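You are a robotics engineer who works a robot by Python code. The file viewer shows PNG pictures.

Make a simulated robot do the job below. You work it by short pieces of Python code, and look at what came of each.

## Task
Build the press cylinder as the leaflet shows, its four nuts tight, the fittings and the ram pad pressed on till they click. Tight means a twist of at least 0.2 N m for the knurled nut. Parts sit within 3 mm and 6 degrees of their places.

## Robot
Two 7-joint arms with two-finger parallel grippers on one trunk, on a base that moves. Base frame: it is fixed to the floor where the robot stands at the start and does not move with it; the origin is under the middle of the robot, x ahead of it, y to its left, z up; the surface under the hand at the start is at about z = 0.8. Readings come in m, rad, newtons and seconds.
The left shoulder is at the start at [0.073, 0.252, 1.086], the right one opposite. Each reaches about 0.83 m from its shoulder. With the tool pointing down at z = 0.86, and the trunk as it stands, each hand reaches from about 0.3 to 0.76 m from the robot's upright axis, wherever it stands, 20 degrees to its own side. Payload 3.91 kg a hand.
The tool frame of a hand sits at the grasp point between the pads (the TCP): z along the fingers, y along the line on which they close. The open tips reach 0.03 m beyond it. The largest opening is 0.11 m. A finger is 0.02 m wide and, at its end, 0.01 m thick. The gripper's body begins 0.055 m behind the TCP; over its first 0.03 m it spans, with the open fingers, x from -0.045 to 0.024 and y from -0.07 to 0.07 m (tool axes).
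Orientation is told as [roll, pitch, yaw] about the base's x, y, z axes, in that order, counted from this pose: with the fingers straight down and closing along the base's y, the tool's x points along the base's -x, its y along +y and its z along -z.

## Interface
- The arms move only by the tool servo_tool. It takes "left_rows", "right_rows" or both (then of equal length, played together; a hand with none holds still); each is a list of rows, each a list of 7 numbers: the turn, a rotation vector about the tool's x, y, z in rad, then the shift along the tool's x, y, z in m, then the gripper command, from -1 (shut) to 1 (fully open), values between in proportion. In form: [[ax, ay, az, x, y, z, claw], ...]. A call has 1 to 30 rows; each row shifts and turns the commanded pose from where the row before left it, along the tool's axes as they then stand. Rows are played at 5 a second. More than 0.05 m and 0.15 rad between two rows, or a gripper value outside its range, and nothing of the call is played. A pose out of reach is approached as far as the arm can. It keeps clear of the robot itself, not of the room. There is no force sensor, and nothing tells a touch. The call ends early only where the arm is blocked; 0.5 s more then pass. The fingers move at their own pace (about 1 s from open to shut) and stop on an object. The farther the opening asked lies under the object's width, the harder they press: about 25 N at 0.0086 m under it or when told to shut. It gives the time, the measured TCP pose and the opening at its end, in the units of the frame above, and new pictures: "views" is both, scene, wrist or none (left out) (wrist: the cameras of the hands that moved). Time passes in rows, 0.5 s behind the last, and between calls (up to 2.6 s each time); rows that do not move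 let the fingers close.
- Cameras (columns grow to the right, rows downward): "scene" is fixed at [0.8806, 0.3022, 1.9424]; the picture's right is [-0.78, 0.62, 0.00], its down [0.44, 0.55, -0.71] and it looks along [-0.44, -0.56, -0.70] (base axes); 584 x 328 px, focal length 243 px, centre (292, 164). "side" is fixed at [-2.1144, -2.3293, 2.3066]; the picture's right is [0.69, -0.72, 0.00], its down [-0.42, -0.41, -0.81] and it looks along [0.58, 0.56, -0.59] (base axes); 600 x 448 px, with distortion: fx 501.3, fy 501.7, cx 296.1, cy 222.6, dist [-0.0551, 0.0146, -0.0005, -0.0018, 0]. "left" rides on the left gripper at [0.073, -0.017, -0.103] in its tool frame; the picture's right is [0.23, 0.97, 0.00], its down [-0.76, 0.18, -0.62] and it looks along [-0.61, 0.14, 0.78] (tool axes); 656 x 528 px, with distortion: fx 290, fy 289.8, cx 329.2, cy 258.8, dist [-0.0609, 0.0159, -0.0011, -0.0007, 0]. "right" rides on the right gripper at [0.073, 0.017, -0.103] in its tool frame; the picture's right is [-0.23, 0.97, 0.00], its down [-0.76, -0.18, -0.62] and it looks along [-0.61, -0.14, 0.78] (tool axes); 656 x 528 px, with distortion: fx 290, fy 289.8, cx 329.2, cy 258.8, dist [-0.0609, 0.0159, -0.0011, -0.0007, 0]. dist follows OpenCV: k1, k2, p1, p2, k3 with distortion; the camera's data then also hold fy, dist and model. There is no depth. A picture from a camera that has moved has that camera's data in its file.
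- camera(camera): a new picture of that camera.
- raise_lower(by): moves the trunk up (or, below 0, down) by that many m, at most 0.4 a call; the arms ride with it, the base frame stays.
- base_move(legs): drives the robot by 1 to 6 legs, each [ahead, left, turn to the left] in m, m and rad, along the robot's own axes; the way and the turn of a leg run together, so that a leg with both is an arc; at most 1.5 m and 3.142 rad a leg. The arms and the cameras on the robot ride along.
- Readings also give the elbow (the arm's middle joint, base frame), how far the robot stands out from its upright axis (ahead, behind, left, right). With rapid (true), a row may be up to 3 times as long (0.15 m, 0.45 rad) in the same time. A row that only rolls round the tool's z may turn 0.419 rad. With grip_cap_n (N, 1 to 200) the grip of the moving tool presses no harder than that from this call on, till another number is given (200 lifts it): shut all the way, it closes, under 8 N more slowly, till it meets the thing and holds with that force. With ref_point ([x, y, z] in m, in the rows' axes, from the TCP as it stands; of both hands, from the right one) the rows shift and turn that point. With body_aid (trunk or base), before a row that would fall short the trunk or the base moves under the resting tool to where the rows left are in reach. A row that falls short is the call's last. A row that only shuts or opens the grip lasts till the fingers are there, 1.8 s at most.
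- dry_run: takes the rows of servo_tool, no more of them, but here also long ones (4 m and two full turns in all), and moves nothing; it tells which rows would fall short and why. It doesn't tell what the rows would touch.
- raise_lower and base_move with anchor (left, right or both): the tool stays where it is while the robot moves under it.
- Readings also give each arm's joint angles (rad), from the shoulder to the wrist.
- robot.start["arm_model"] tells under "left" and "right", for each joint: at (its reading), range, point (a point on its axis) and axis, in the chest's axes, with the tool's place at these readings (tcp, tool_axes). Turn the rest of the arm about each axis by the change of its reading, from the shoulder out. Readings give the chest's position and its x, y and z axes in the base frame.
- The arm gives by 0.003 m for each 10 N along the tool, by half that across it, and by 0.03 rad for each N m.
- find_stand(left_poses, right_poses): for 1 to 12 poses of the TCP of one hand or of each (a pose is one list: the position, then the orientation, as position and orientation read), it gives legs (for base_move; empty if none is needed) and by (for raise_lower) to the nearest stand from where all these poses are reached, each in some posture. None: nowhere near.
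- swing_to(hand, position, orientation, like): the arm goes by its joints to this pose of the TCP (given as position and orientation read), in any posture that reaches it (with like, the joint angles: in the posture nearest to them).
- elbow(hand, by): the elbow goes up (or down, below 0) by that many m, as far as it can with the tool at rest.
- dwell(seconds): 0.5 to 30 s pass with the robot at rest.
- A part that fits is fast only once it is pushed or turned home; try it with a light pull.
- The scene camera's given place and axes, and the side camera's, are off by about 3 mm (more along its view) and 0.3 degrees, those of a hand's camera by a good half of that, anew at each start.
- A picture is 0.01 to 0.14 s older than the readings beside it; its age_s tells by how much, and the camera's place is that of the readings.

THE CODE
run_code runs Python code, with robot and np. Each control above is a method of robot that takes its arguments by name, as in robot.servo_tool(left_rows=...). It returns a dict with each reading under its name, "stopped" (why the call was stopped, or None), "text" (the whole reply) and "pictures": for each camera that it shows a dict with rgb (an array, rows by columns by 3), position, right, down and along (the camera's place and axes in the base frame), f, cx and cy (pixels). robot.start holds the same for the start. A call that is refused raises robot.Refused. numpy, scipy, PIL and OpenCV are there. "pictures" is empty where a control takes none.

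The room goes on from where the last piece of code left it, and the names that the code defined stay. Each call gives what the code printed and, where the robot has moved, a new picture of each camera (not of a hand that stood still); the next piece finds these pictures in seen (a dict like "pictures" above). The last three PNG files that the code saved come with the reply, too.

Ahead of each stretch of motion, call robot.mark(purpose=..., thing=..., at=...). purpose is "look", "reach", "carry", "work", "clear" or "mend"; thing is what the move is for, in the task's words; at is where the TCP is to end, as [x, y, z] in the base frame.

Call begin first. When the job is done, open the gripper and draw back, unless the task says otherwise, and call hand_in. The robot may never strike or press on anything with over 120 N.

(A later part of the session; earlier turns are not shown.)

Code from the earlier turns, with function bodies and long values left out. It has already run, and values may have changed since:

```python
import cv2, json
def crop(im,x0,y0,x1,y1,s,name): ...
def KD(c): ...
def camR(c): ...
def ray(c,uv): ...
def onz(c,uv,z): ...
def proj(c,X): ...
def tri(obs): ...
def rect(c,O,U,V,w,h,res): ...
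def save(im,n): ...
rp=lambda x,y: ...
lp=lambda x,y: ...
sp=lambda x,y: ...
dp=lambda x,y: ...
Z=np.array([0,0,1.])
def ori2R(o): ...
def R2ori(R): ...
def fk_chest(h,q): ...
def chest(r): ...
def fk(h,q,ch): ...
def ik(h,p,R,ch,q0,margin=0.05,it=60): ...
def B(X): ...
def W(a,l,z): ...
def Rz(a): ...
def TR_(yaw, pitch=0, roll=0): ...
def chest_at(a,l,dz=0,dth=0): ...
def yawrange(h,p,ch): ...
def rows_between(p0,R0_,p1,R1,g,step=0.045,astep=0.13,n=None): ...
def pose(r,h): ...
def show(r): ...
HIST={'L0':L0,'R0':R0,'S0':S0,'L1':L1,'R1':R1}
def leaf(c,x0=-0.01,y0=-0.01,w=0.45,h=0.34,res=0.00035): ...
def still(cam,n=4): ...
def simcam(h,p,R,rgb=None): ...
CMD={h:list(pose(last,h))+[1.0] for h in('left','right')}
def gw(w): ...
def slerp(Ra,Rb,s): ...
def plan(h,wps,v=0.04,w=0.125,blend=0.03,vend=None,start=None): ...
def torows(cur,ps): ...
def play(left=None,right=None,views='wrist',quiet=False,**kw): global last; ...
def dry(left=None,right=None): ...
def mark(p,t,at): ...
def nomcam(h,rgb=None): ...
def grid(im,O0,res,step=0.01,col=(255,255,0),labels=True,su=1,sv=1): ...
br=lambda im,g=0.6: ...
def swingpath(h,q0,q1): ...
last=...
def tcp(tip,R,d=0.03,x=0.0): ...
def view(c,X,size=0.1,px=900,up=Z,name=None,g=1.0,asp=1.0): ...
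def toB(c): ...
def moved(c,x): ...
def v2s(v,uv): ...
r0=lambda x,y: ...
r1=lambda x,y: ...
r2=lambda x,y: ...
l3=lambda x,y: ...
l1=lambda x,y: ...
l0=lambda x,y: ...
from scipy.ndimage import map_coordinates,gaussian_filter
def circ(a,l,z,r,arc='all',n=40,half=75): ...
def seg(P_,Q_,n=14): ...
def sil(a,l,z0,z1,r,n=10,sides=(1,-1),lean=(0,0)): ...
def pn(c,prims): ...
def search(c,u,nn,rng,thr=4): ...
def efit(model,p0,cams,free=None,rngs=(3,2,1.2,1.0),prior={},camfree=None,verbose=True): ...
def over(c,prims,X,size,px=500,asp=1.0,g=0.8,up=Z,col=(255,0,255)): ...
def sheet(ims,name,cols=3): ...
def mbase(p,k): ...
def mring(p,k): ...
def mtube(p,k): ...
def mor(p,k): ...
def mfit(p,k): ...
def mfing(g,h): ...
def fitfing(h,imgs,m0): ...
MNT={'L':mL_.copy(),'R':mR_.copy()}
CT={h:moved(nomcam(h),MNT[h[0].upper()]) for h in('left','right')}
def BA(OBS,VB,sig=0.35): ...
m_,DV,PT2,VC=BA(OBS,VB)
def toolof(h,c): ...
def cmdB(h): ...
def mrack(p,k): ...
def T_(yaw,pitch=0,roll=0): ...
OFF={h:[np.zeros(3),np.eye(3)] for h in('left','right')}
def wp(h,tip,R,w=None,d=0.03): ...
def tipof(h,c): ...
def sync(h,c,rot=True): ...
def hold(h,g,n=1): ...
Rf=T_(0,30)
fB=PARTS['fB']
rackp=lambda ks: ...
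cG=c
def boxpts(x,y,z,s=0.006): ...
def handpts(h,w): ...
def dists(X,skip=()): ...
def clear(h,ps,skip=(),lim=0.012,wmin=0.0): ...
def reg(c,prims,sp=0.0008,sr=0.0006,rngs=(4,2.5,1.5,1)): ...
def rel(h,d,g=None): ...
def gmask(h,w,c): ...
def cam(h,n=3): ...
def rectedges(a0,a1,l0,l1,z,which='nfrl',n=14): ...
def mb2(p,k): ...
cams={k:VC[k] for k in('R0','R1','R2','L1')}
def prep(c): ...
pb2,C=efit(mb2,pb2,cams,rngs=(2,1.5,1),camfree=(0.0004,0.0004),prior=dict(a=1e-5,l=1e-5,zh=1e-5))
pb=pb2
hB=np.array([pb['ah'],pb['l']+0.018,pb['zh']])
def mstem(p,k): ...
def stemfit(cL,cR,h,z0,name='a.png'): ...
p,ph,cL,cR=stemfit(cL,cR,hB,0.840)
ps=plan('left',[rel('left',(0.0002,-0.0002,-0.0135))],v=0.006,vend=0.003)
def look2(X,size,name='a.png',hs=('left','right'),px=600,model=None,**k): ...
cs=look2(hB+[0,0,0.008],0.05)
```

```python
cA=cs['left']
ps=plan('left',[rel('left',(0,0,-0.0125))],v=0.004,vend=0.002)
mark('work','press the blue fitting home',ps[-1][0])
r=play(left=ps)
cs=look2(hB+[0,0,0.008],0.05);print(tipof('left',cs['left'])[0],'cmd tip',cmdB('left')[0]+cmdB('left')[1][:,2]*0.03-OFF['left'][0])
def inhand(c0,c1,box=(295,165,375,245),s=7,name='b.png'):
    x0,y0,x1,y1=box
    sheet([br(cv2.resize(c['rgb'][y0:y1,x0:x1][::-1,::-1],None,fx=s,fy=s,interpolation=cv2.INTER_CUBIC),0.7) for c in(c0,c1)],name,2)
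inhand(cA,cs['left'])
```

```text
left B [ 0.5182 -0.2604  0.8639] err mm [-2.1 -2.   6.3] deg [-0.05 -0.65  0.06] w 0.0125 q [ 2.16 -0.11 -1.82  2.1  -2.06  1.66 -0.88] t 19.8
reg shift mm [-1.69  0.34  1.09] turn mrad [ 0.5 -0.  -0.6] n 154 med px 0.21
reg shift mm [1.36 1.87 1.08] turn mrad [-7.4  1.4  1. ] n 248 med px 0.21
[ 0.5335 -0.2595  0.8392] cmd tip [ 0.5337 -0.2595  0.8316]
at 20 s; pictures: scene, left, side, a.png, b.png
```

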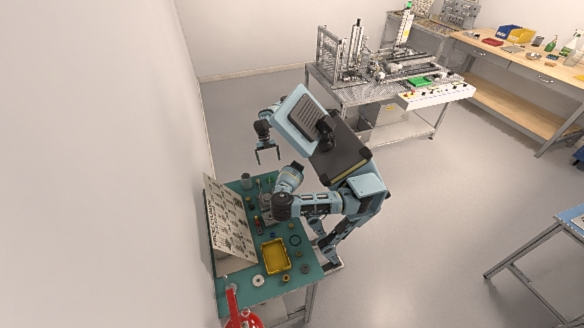

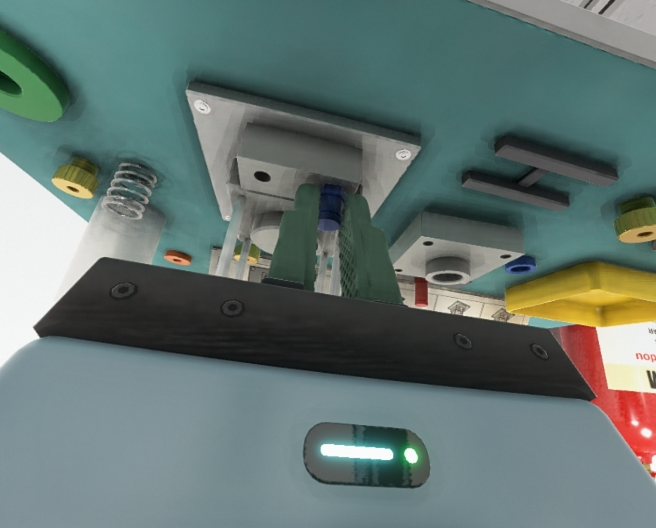

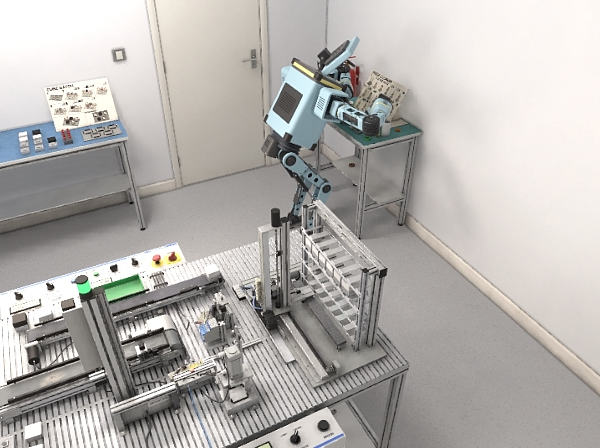

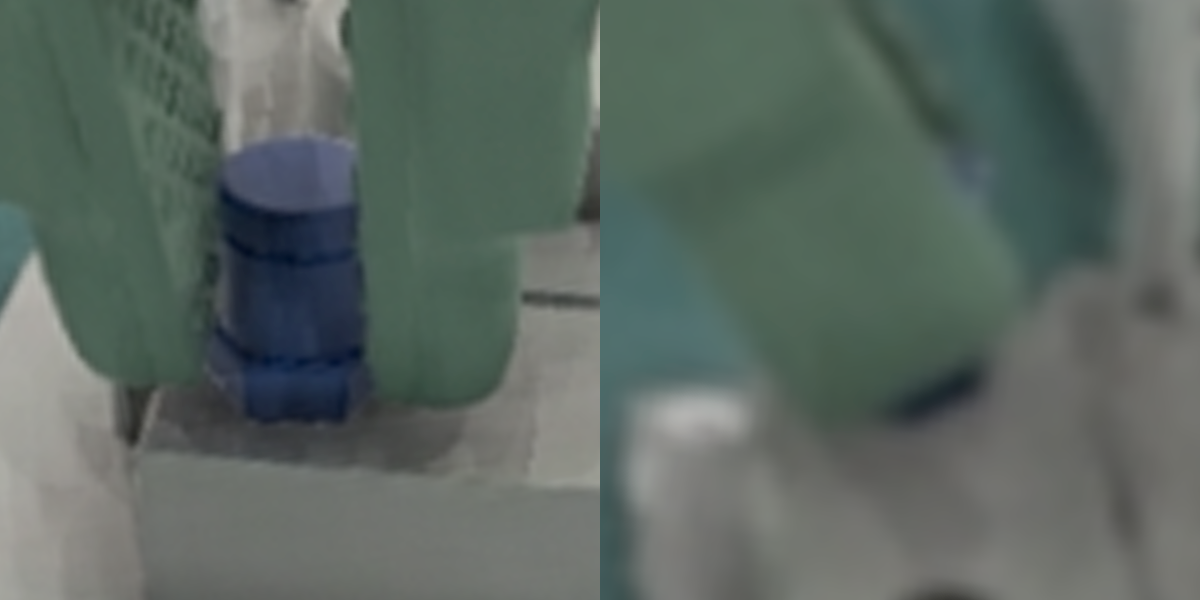

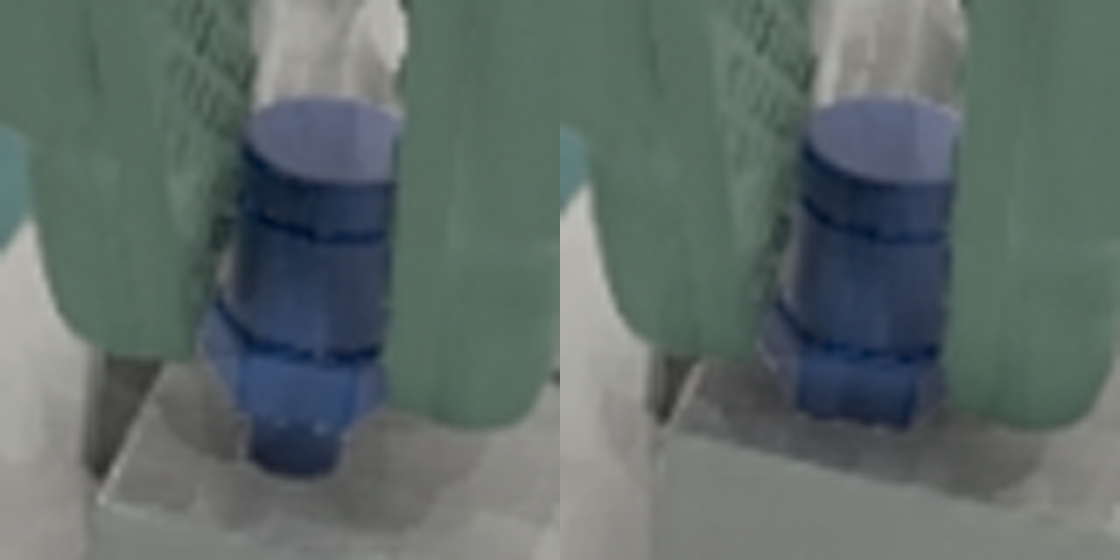

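```python
def mfit2(p,k):
    a,l,z=p['a'],p['l'],p['z']
    return [circ(a,l,z+p['h'],p['r'],n=24),seg((a-p['f'],l-0.003,z),(a-p['f'],l+0.003,z),8)]
# shape from the red and blue fittings as they stood in the rack
q,_=efit(mfit2,dict(a=fB['a'],l=fB['l'],z=0.8134,h=0.020,r=0.0068,f=0.0065),{k:dict(c,mask=None) for k,c in(('a',VC['L3']),('b',HIST['L4']),('c',cG))},rngs=(2,1.5,1),prior=dict(z=0.0003))
c=dict(cs['left'],mask=None)
q2,_=efit(mfit2,dict(q,a=hB[0],l=hB[1],z=0.830),{'c':c},free=['l','z'],rngs=(3,2,1.5,1))
sheet([over(HIST['L4'],mfit2(q,0),(fB['a'],fB['l'],0.82),0.04,600),over(c,mfit2(q2,0)+mb2(pb,'L'),hB+[0,0,0.008],0.04,600)],'a.png',2)
```

```text
a=676.88(0.37) l=-97.24(0.11) z=814.59(0.52) h=18.81(0.59) r=6.28(0.06) f=7.42(0.68) | med px 0.19
l=-259.56(0.13) z=830.40(0.06) | med px 0.14
at 20 s; pictures: a.png
```

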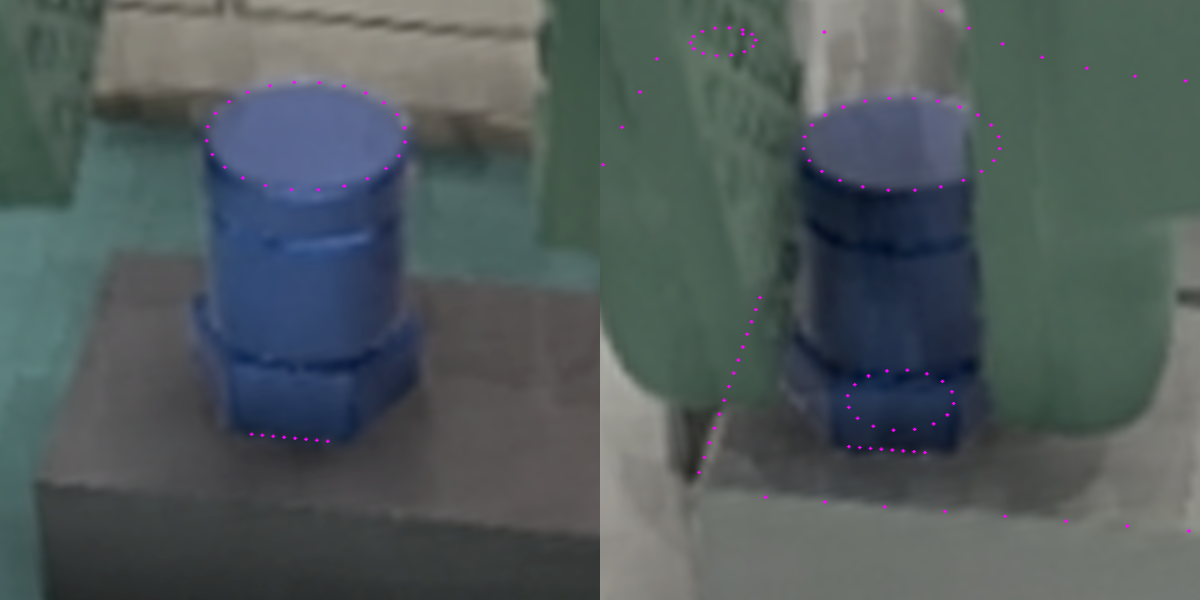

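```python
cA=cs['left'];qF=q
ps=plan('left',[rel('left',(0,0,0.0102))],v=0.005,vend=0.003)
mark('work','light pull on the blue fitting',ps[-1][0])
r=play(left=ps)
c=reg(cam('left'),mb2(pb,'L'));print(tipof('left',c)[0],'cmd tip',cmdB('left')[0]+cmdB('left')[1][:,2]*0.03-OFF['left'][0])
q2,_=efit(mfit2,dict(qF,a=hB[0],l=hB[1],z=0.831),{'c':dict(c,mask=None)},free=['l','z'],rngs=(3,2,1.5,1))
sheet([over(cA,[],hB+[0,0,0.008],0.04,500),over(c,[],hB+[0,0,0.008],0.04,500)],'a.png',2)
```

```text
left B [ 0.5211 -0.2605  0.8681] err mm [ 0.8 -2.   0.3] deg [-0.2   0.03  0.09] w 0.0126 q [ 2.17 -0.1  -1.8   2.1  -2.05  1.66 -0.89] t 21.1
reg shift mm [-1.04  1.11  0.23] turn mrad [-0.1  0.  -0. ] n 157 med px 0.21
[ 0.534  -0.2597  0.8423] cmd tip [ 0.5337 -0.2595  0.8418]
l=-247.90(0.19) z=830.81(0.30) | med px 0.09
at 21 s; pictures: scene, left, side, a.png
```

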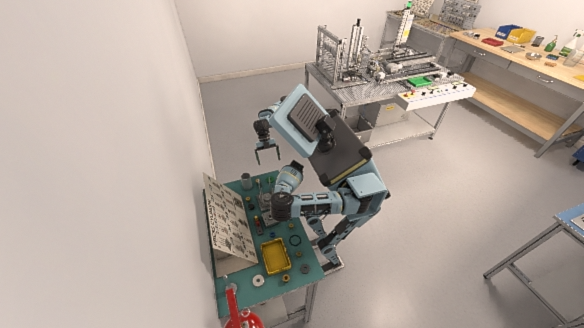

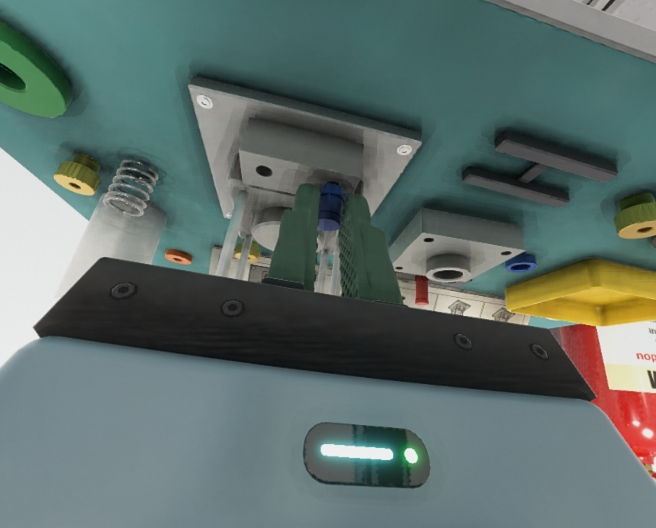

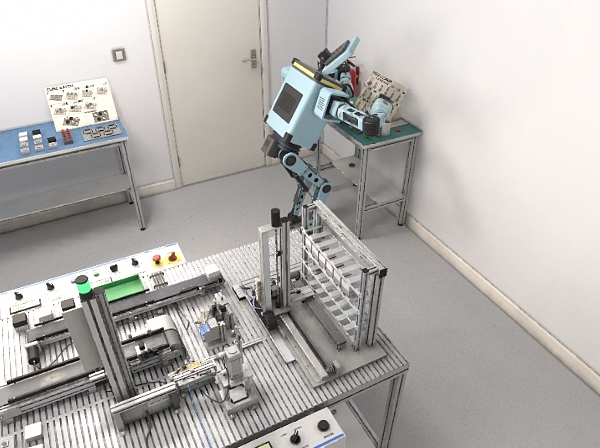

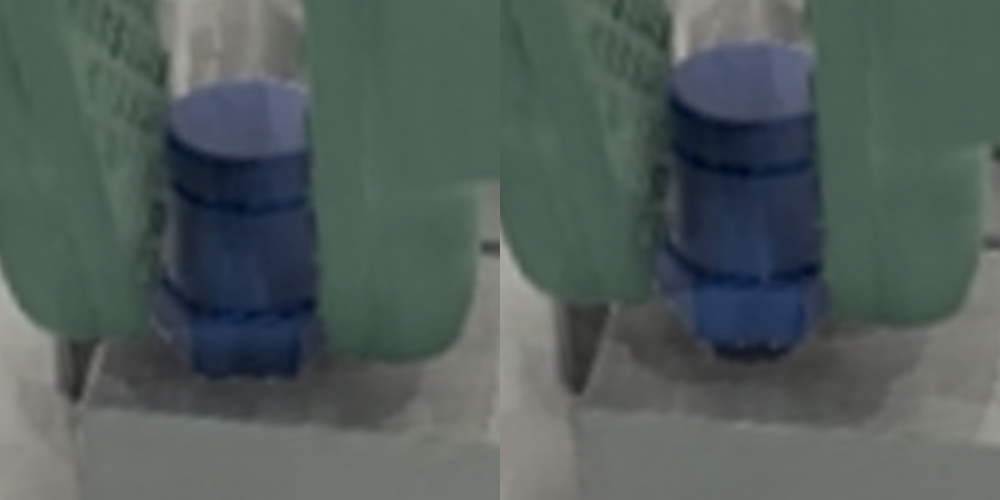

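```python
def ctip(h): p,R=cmdB(h);return p+R[:,2]*0.03-OFF[h][0]
def toz(h,z,g=None): return rel(h,(0,0,z-ctip(h)[2]),g)
def fitz(c,h,z0,qF=qF):
    q2,_=efit(mfit2,dict(qF,a=h[0],l=h[1],z=z0),{'c':dict(c,mask=None)},free=['z'],rngs=(2,1.5,1),verbose=False);return q2['z']
mark('work','press the blue fitting home again',CMD['left'][0]-Z*0.014)
ps=plan('left',[toz('left',0.8505)],v=0.006,vend=0.003)
ps+=plan('left',[(ps[-1][0]-Z*0.015,)],v=0.006,vend=0.002,start=ps[-1])
r=play(left=ps);ims=[]
def probe(h,hole,dz,qF=qF):
    c=reg(cam(h),mb2(pb,'L'));t=tipof(h,c)[0]
    print('  cmd tip z %.2f  tip'%(ctip(h)[2]*1e3),np.round(t*1e3,2),'hex z %.2f'%(1e3*fitz(c,hole,t[2]-dz,qF)))
    ims.append(over(c,[],hole+[0,0,0.008],0.04,450));return c
c=probe('left',hB,0.0088)
for z in(0.8315,0.8275):
    play(left=plan('left',[toz('left',z)],v=0.003,vend=0.002));c=probe('left',hB,0.0088)
sheet(ims,'a.png',3)
```

```text
left B [ 0.5177 -0.2602  0.8717] err mm [-2.6 -1.7 10.2] deg [-0.39 -1.23 -0.03] w 0.0129 q [ 2.17 -0.11 -1.8   2.11 -2.06  1.67 -0.88] t 23.0
reg shift mm [-1.41  0.09  0.31] turn mrad [ 0.9  0.1 -0.6] n 164 med px 0.24
  cmd tip z 835.50  tip [ 532.25 -260.13  846.99] hex z 838.34
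left B [ 0.5157 -0.261   0.8688] err mm [-4.6 -2.5 11.3] deg [-0.44 -1.23 -0.05] w 0.0129 q [ 2.17 -0.11 -1.81  2.12 -2.06  1.67 -0.87] t 23.9
reg shift mm [-1.66  1.63  0.88] turn mrad [-0.  -0.1  0. ] n 160 med px 0.21
  cmd tip z 831.50  tip [ 528.95 -259.99  844.36] hex z 836.27
left B [ 0.5115 -0.2607  0.8665] err mm [-8.8 -2.2 13. ] deg [-0.44 -1.   -0.17] w 0.0129 q [ 2.16 -0.12 -1.81  2.12 -2.07  1.67 -0.86] t 24.9
reg shift mm [-0.78  1.49  1.06] turn mrad [-0.6  3.4 -0.4] n 159 med px 0.23
  cmd tip z 827.50  tip [ 525.94 -260.02  841.67] hex z 833.12
at 25 s; pictures: scene, left, side, a.png
```

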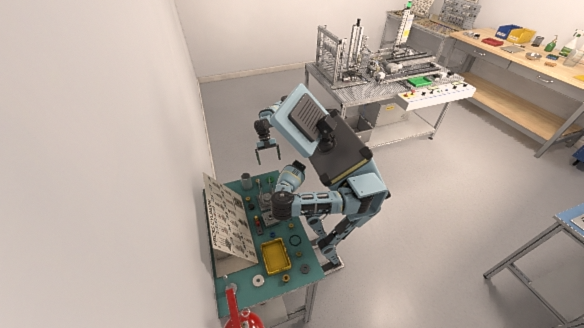

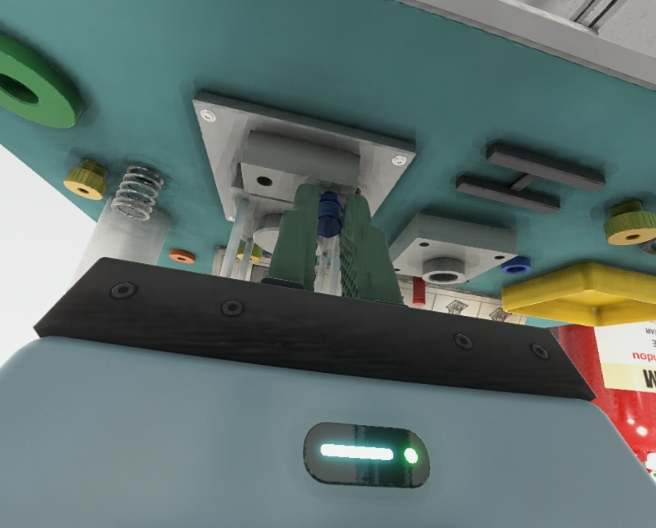

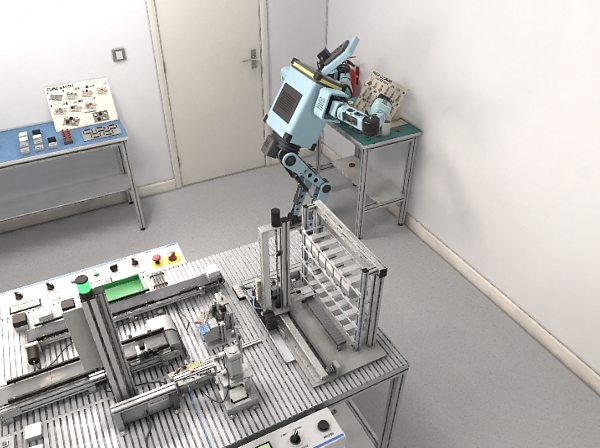

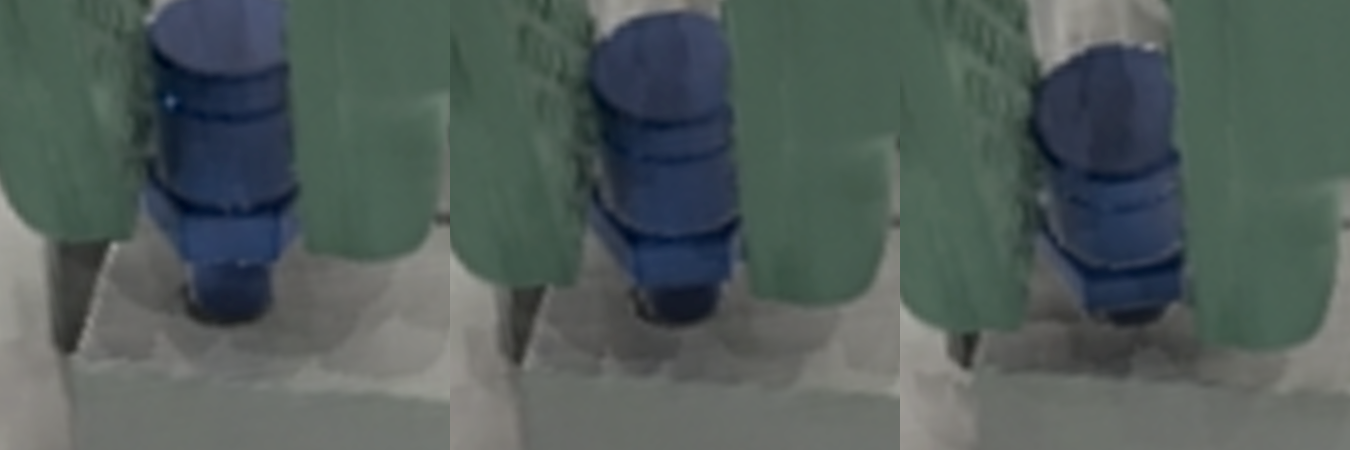

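```python
ps=plan('left',[wp('left',(0.5275,-0.2597,0.8425),Rf),wp('left',(0.527,-0.2597,0.856),Rf)],v=0.008,vend=0.003,blend=0.003)
mark('mend','the tilted blue fitting',ps[-1][0])
r=play(left=ps)
cs=look2(hB+[0,0,0.018],0.06);sync('left',cs['left'],rot=False)
```

```text
left B [ 0.5129 -0.262   0.8825] err mm [-0.8 -3.3  0.5] deg [-0.2  -0.19 -0.08] w 0.0123 q [ 2.19 -0.11 -1.77  2.13 -2.02  1.68 -0.88] t 26.4
reg shift mm [-0.6  -0.11  0.12] turn mrad [ 0.5  2.9 -1.5] n 179 med px 0.23
reg shift mm [1.26 0.66 1.89] turn mrad [-6.8  0.4 -1.7] n 261 med px 0.16
left tip [ 526.84 -260.27  857.36] off mm [ 1.77  1.59 -1.32] rot deg [ 0.21  0.08 -0.07]
at 26 s; pictures: scene, left, side, a.png
```

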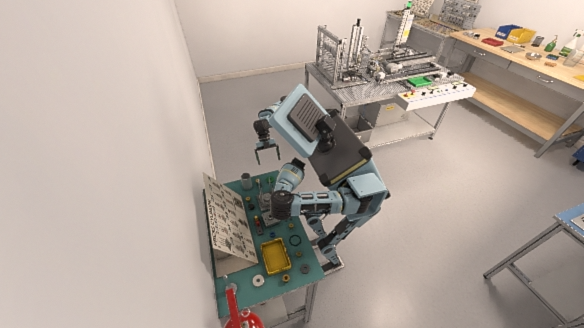

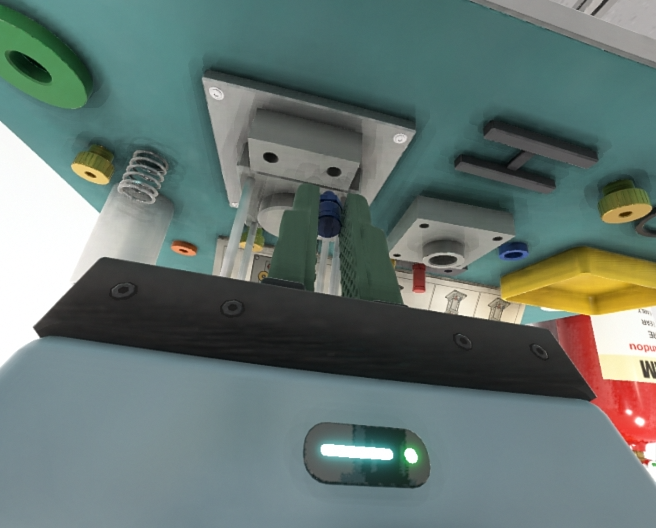

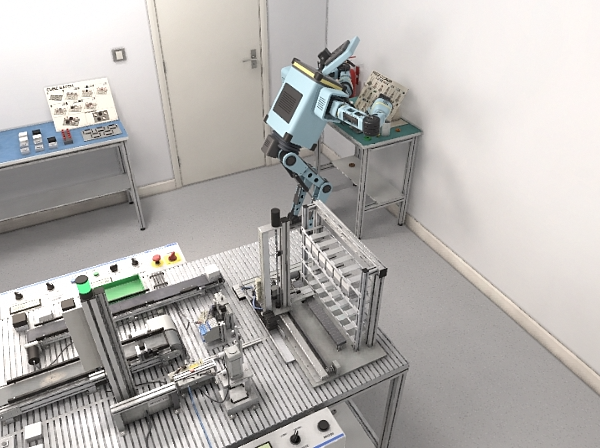

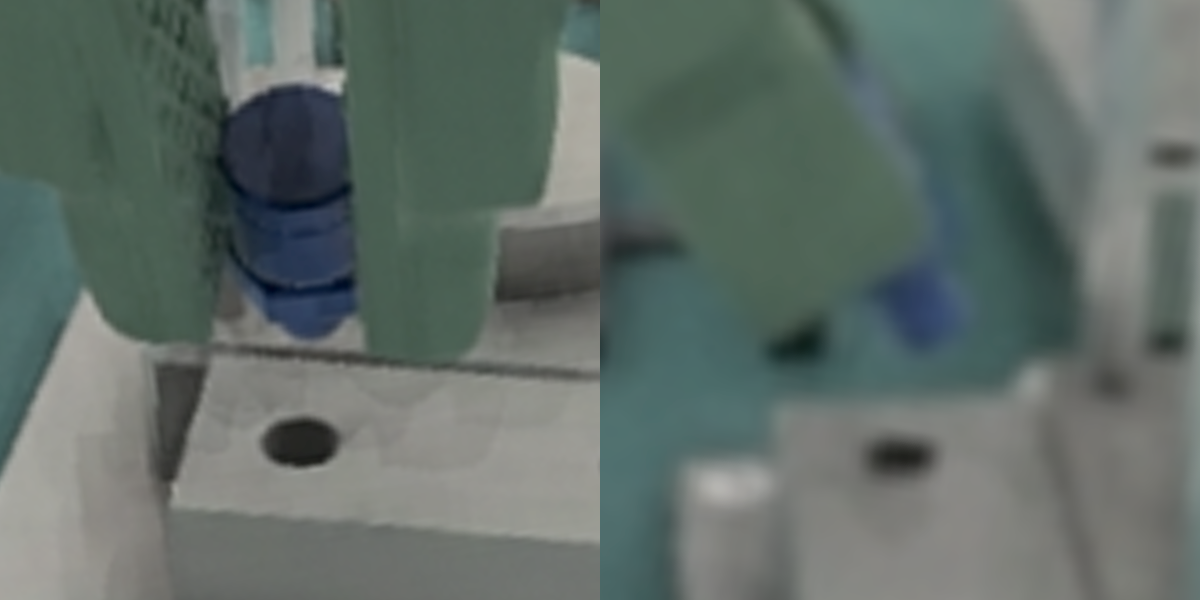

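```python
def tcirc(C_,ax,r,n=24,arc=None):
    ax=np.array(ax)/np.linalg.norm(ax)
    def f(c):
        u=c['position']-C_;u=u-ax*(u@ax);u/=np.linalg.norm(u);v=np.cross(ax,u)
        t=np.linspace(0,2*np.pi,n,endpoint=False) if arc is None else np.radians(np.linspace(arc[0],arc[1],n))
        return C_+r*(np.cos(t)[:,None]*u+np.sin(t)[:,None]*v),-np.sin(t)[:,None]*u+np.cos(t)[:,None]*v
    return f
def tsil(C_,ax,s0,s1,r,n=6,sides=(1,-1)):
    ax=np.array(ax)/np.linalg.norm(ax)
    def f(c):
        u=c['position']-C_;u=u-ax*(u@ax);d=np.linalg.norm(u);u/=d;v=np.cross(ax,u);t=np.arccos(min(1,r/d));s=np.linspace(s0,s1,n)[:,None]
        X=np.vstack([C_+ax*s+r*(np.cos(t)*u+k*np.sin(t)*v) for k in sides]);return X,np.tile(ax,(len(X),1))
    return f
def axof(p): return np.array([p['ta']*20,p['tl']*20,1.])/np.linalg.norm([p['ta']*20,p['tl']*20,1.])
def mtf(H):
    def m(p,k):
        ax=axof(p);C_=np.array([p['a'],p['l'],p['z']])
        out=[tcirc(C_,ax,0.0035,10,(-70,70))]
        if k[0] in'Ll': out+=[tcirc(C_+ax*(p['s']+H),ax,0.0063,24)]
        if k[0] in'Rr' or abs(p['ta'])<0.01: out+=[tsil(C_,ax,0.0005,0.005,0.0035)]
        return out
    return m
c2={k:dict(c,mask=None) for k,c in cs.items()}
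p,_=efit(mtf(0.019),dict(a=0.538,l=-0.2603,z=0.843,ta=-0.53/20,tl=0,s=0.011),c2,rngs=(4,3,2,1.5,1),prior=dict(s=0.0003,tl=0.0005))
print('tilt',np.degrees(np.arctan(p['ta']*20)))
sheet([over(c2[k],mtf(0.019)(p,k),hB+[0,0,0.022],0.05,600) for k in c2],'a.png',2)
```

```text
a=537.24(0.26) l=-260.24(0.14) z=844.37(0.19) ta=-29.98(0.95) tl=-0.37(0.39) s=12.88(0.76) | med px 0.20
tilt -30.943421382001056
at 26 s; pictures: a.png
```

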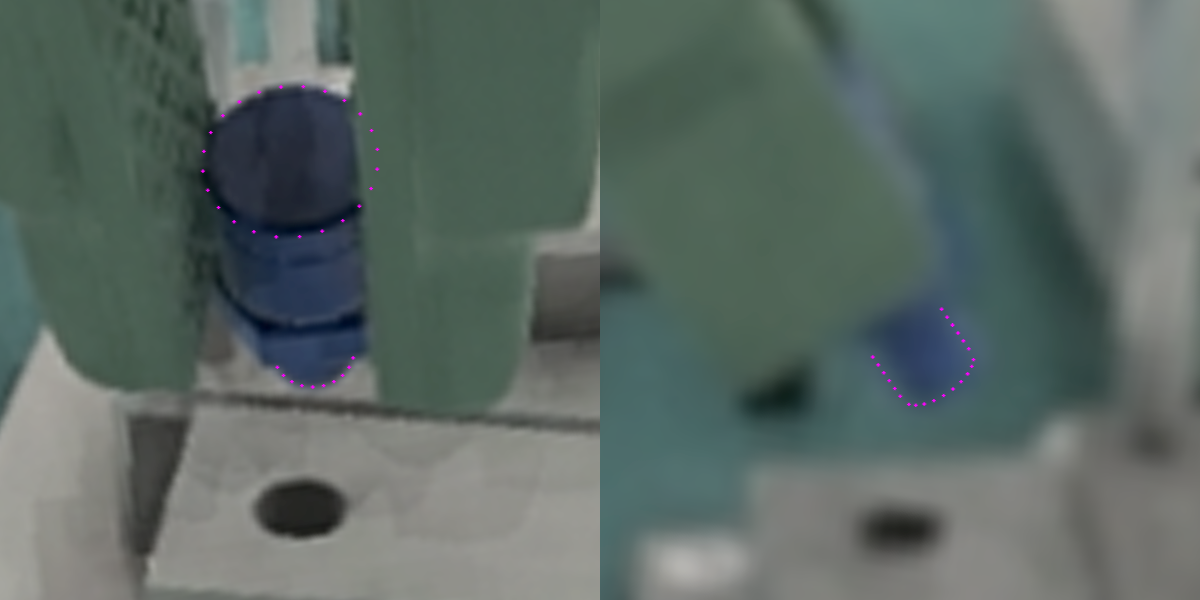

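```python
l_=hB[1]
ps=plan('left',[wp('left',(0.505,l_,0.851),Rf),wp('left',(0.505,l_,0.8378),Rf),wp('left',(0.520,l_,0.8378),Rf)],v=0.007,vend=0.002,blend=0.004)
mark('mend','right the blue fitting against the block',ps[-1][0])
r=play(left=ps,grip_cap_n=9)
cs=look2(np.array([0.522,l_,0.836]),0.06);print(tipof('left',cs['left'])[0])
```

```text
left B [ 0.5031 -0.2613  0.8636] err mm [-3.7 -3.4  1.1] deg [-0.5   0.32 -0.48] w 0.013 q [ 2.15 -0.13 -1.81  2.14 -2.05  1.67 -0.84] t 29.0
reg shift mm [-0.77  0.33  1.22] turn mrad [-0.   0.1 -0.2] n 129 med px 0.21
reg shift mm [1.5  0.38 0.04] turn mrad [-0.1  0.   0.1] n 257 med px 0.19
[ 0.5161 -0.2599  0.8377]
at 29 s; pictures: scene, left, side, a.png
```

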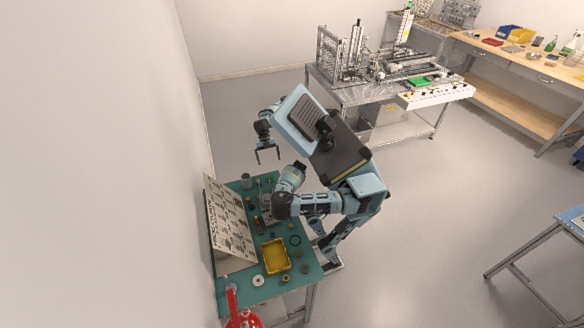

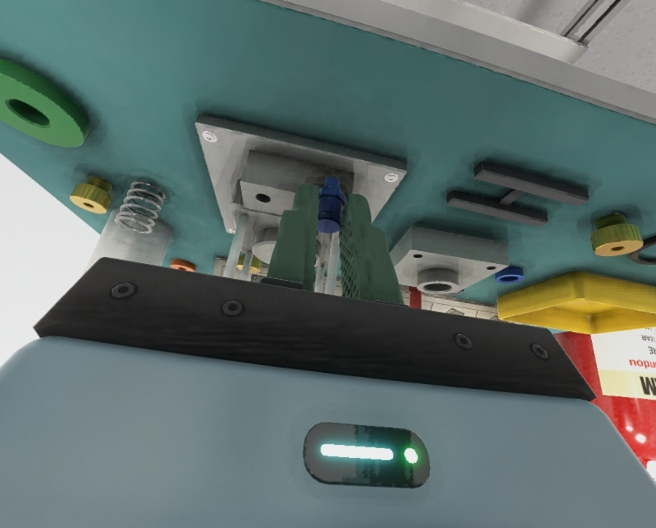

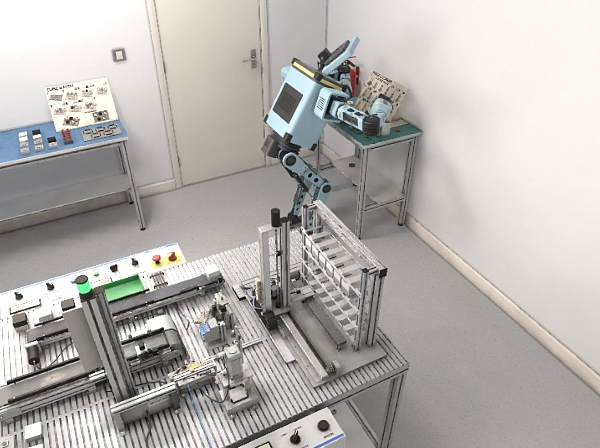

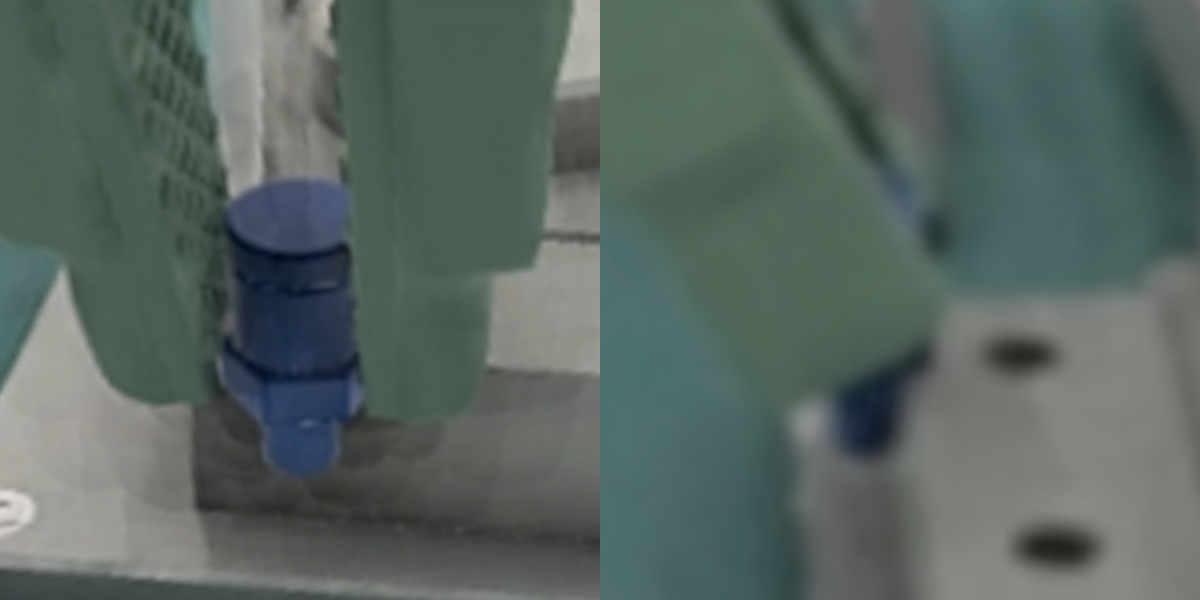

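```python
def mtf(H):
    def m(p,k):
        ax=axof(p);C_=np.array([p['a'],p['l'],p['z']])
        out=[tcirc(C_,ax,0.0034,10,(-70,70)),tsil(C_,ax,0.0005,0.005,0.0034)]
        if k[0] in'Ll': out+=[tcirc(C_+ax*(p['s']+H),ax,0.0063,24,(-170,40)),tcirc(C_+ax*(p['s']+H),ax,0.0063,6,(140,180))]
        return out
    return m
# length from the earlier upright hold
c0={'L':dict(cL,mask=None),'R':dict(cR,mask=None)}
p0,_=efit(mtf(0.019),dict(a=0.5339,l=-0.2593,z=0.8385,ta=0,tl=0,s=0.011),c0,free=['a','l','z','s','tl'],rngs=(3,2,1.5,1))
c2={k:dict(c,mask=None) for k,c in cs.items()}
p,_=efit(mtf(0.019),dict(p0,a=0.5185,l=-0.26,z=0.8205),c2,free=['a','l','z','ta','tl'],rngs=(4,3,2,1.5,1))
print('tilt',np.degrees(np.arctan(p['ta']*20)),np.degrees(np.arctan(p['tl']*20)))
sheet([over(c0['L'],mtf(0.019)(p0,'L'),(0.534,-0.2593,0.852),0.045,500)]+[over(c2[k],mtf(0.019)(p,k),(0.5185,-0.26,0.834),0.045,500) for k in c2],'a.png',3)
```

```text
a=533.97(0.16) l=-259.28(0.07) z=838.52(0.14) s=10.29(0.10) tl=-0.09(0.19) | med px 0.12
a=518.68(0.14) l=-259.18(0.09) z=819.50(0.13) ta=-3.56(0.29) tl=-1.16(0.22) | med px 0.10
tilt -4.069938650682259 -1.3288202907899915
at 29 s; pictures: a.png
```

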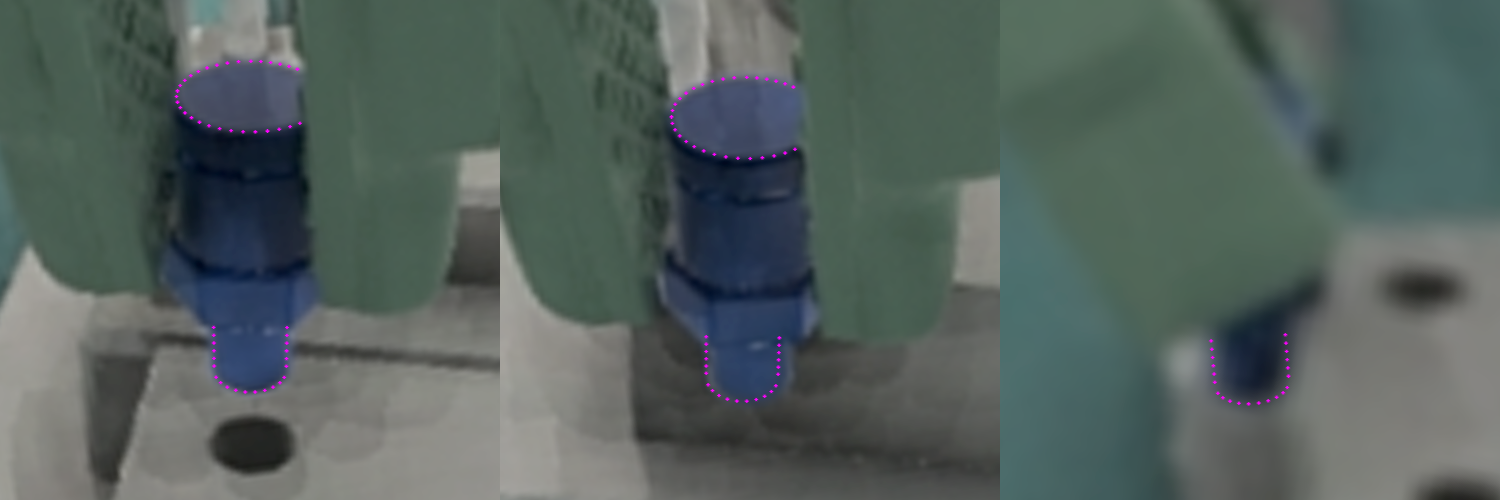

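```python
Rf2=T_(0,26.5);pT=p0
ps=plan('left',[wp('left',(0.514,l_,0.840),Rf),wp('left',(0.514,l_,0.858),Rf),wp('left',(0.5327,l_,0.860),Rf2),wp('left',(0.5327,l_,0.852),Rf2)],v=0.012,vend=0.002,blend=0.006)
clear('left',ps,wmin=0.013)
mark('carry','the blue fitting',ps[-1][0])
r=play(left=ps,grip_cap_n=200)
def stem2(h,H,off,hand='left',fixtilt=False):
    cs={k:reg(cam(k),mb2(pb,k[0].upper())) for k in('left','right')};c2={k:dict(c,mask=None) for k,c in cs.items()}
    t=tipof(hand,cs[hand])[0];g=t+off
    p,_=efit(mtf(H),dict(pT,a=g[0],l=g[1],z=g[2],ta=0,tl=0),c2,free=['a','l','z']+([] if fixtilt else['ta','tl']),rngs=(3,2,1.5,1))
    hp=lambda q,k:[circ(q['a'],q['l'],q['z'],0.004,'near',n=32,half=100)]
    ph,_=efit(hp,dict(a=h[0],l=h[1],z=h[2]),c2,rngs=(1.5,1),prior=dict(a=2e-4,l=3e-4,z=2e-4),verbose=False)
    d=np.array([p[k]-ph[k] for k in 'alz']);off=np.array([p[k] for k in 'alz'])-t
    print('stem - hole mm',np.round(1e3*d,2),'tilt deg',np.round(np.degrees([p['ta']*20,p['tl']*20]),1),'tip',np.round(t*1e3,2),'off',np.round(off*1e3,2))
    sheet([over(c2[k],mtf(H)(p,k)+hp(ph,0),h+[0,0,0.012],0.045,560) for k in c2],'a.png',2)
    return d,off,cs
d,offB,cs=stem2(hB,0.019,np.array([0.0015,0,-0.0183]))
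```

```text
near: {}
left B [ 0.5208 -0.2599  0.8787] err mm [-0.3 -2.   1.2] deg [-0.05 -0.31  0.07] w 0.0128 q [ 2.17 -0.08 -1.76  2.1  -1.99  1.64 -0.94] t 31.0
reg shift mm [-2.43  1.2   1.87] turn mrad [-1.9 -0.4  0. ] n 177 med px 0.21
reg shift mm [1.3  0.79 1.16] turn mrad [ 0.   1.5 -0.5] n 258 med px 0.20
a=535.45(0.14) l=-259.04(0.11) z=833.97(0.14) ta=-1.08(0.27) tl=-0.28(0.24) | med px 0.14
stem - hole mm [1.66 0.49 4.6 ] tilt deg [-1.2 -0.3] tip [ 533.97 -259.11  852.16] off [  1.48   0.06 -18.2 ]
at 31 s; pictures: scene, left, side, a.png
```

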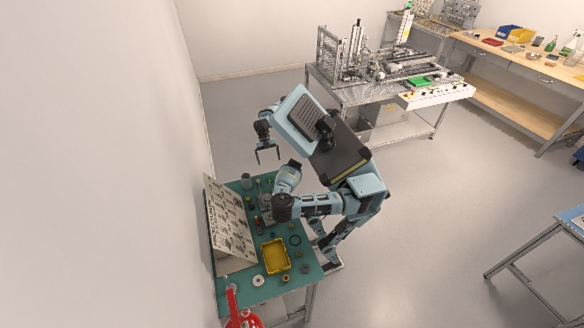

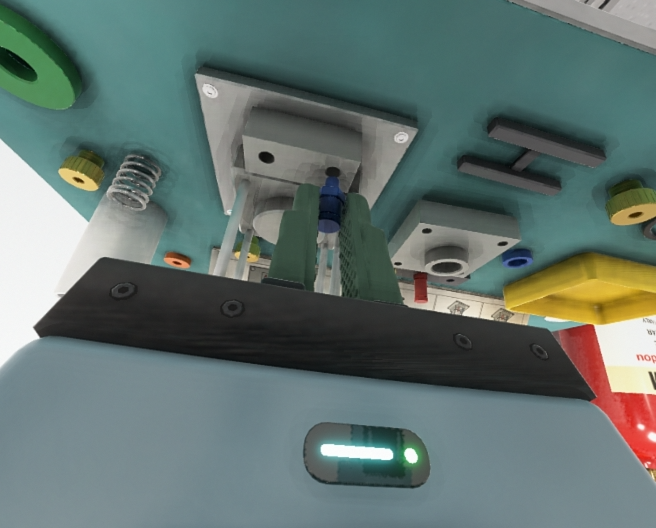

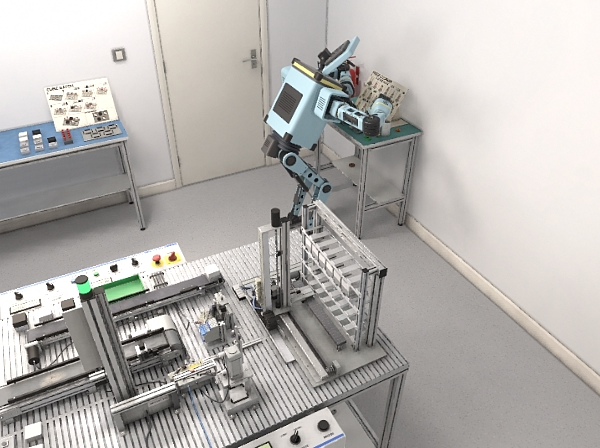

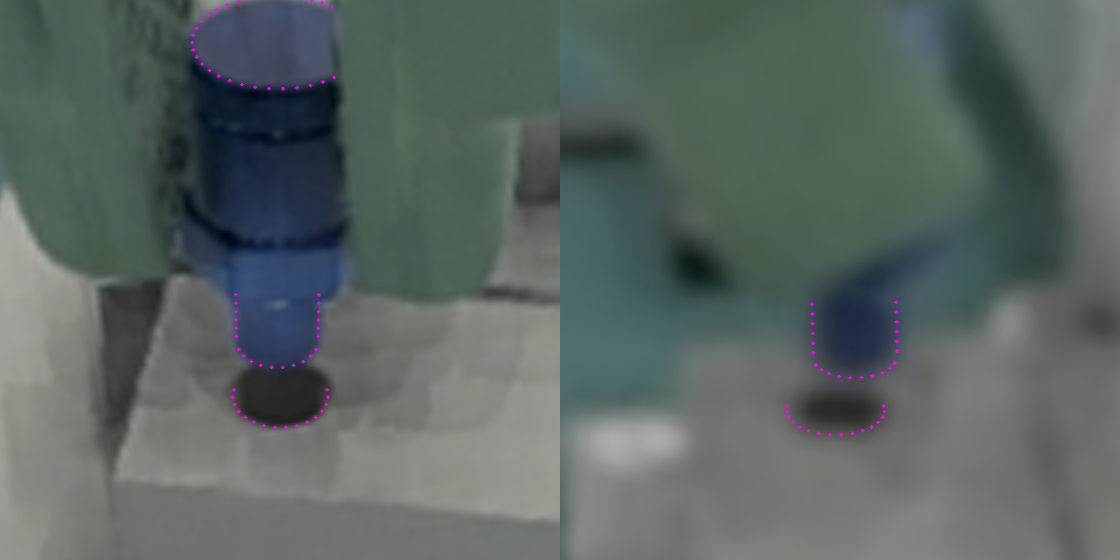

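```python
r=play(left=plan('left',[rel('left',(-0.0014,-0.0003,-0.003))],v=0.003,vend=0.001))
d,offB,cs=stem2(hB,0.019,offB)
```

```text
left B [ 0.5205 -0.2605  0.8739] err mm [ 0.8 -2.3 -0.6] deg [-0.1  -0.54  0.04] w 0.0128 q [ 2.16 -0.08 -1.77  2.09 -2.    1.64 -0.93] t 31.8
reg shift mm [-2.43 -0.21  1.04] turn mrad [-0.4 -0.4 -0.6] n 164 med px 0.21
reg shift mm [1.84 1.79 4.17] turn mrad [-9.4  2.4  1.1] n 254 med px 0.20
a=534.20(0.14) l=-259.82(0.09) z=829.37(0.13) ta=-0.32(0.33) tl=0.15(0.21) | med px 0.11
stem - hole mm [ 0.33 -0.42  0.12] tilt deg [-0.4  0.2] tip [ 532.77 -259.75  847.81] off [  1.43  -0.07 -18.44]
at 32 s; pictures: scene, left, side, a.png
```

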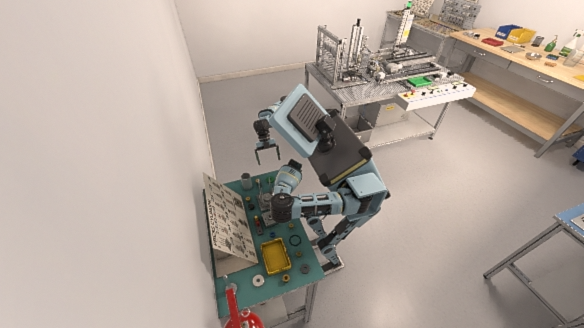

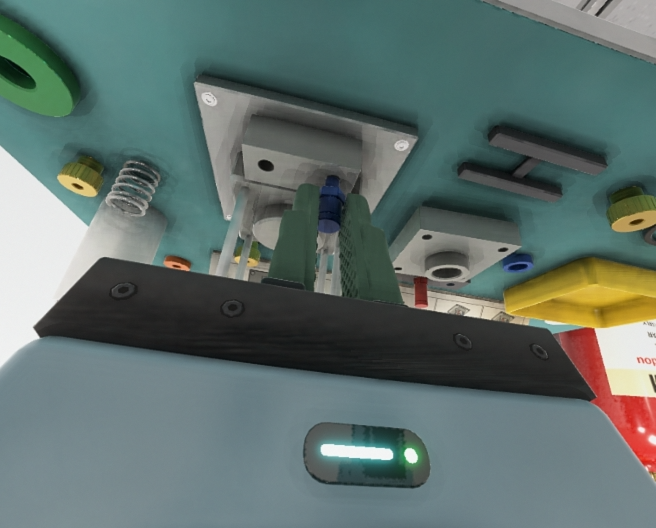

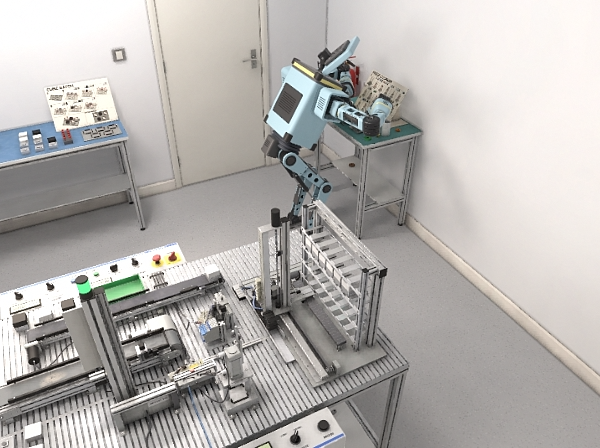

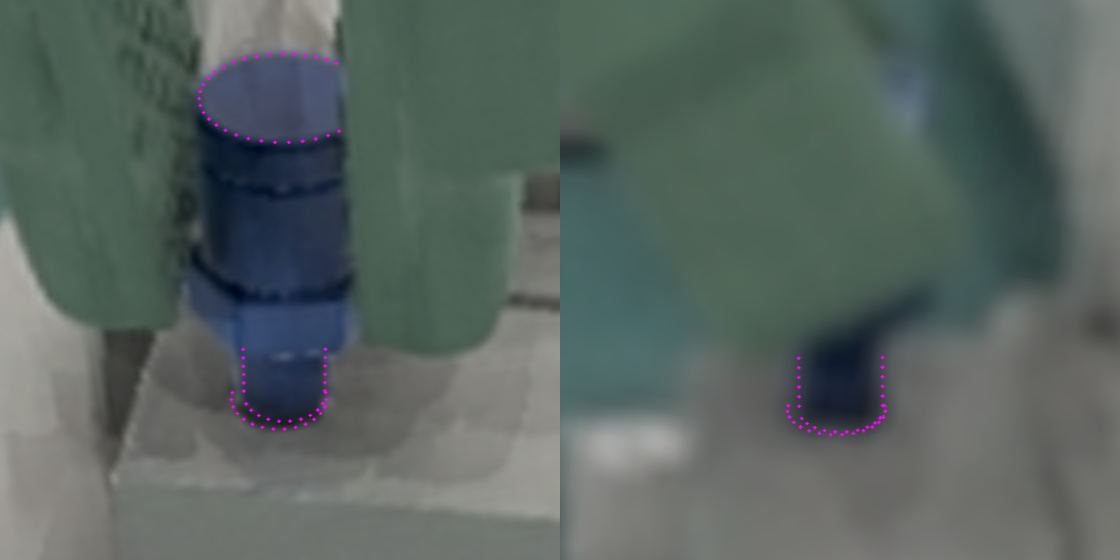

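```python
sync('left',cs['left'],rot=False)
r=play(left=plan('left',[rel('left',(-0.0001,0.0004,-0.0003)),rel('left',(-0.0001,0.0004,-0.003))],v=0.002,vend=0.001,blend=0.0003))
cs=look2(hB+[0,0,0.012],0.045,px=560);print(tipof('left',cs['left'])[0],ctip('left'))
```

```text
left tip [ 532.77 -259.75  847.81] off mm [ 0.31  1.55 -0.13] rot deg [ 0.09  0.49 -0.06]
left B [ 0.5218 -0.2595  0.871 ] err mm [ 2.2 -1.7 -0.5] deg [-0.05 -0.03  0.01] w 0.0128 q [ 2.16 -0.08 -1.77  2.09 -2.    1.63 -0.94] t 33.3
reg shift mm [-0.55 -0.17  1.15] turn mrad [-0.9  3.9 -0.7] n 163 med px 0.21
reg shift mm [1.25 0.46 1.24] turn mrad [-0.1  0.3 -0. ] n 250 med px 0.24
[ 0.5327 -0.2591  0.8457] [ 0.5327 -0.2594  0.8448]
at 33 s; pictures: scene, side, a.png
```

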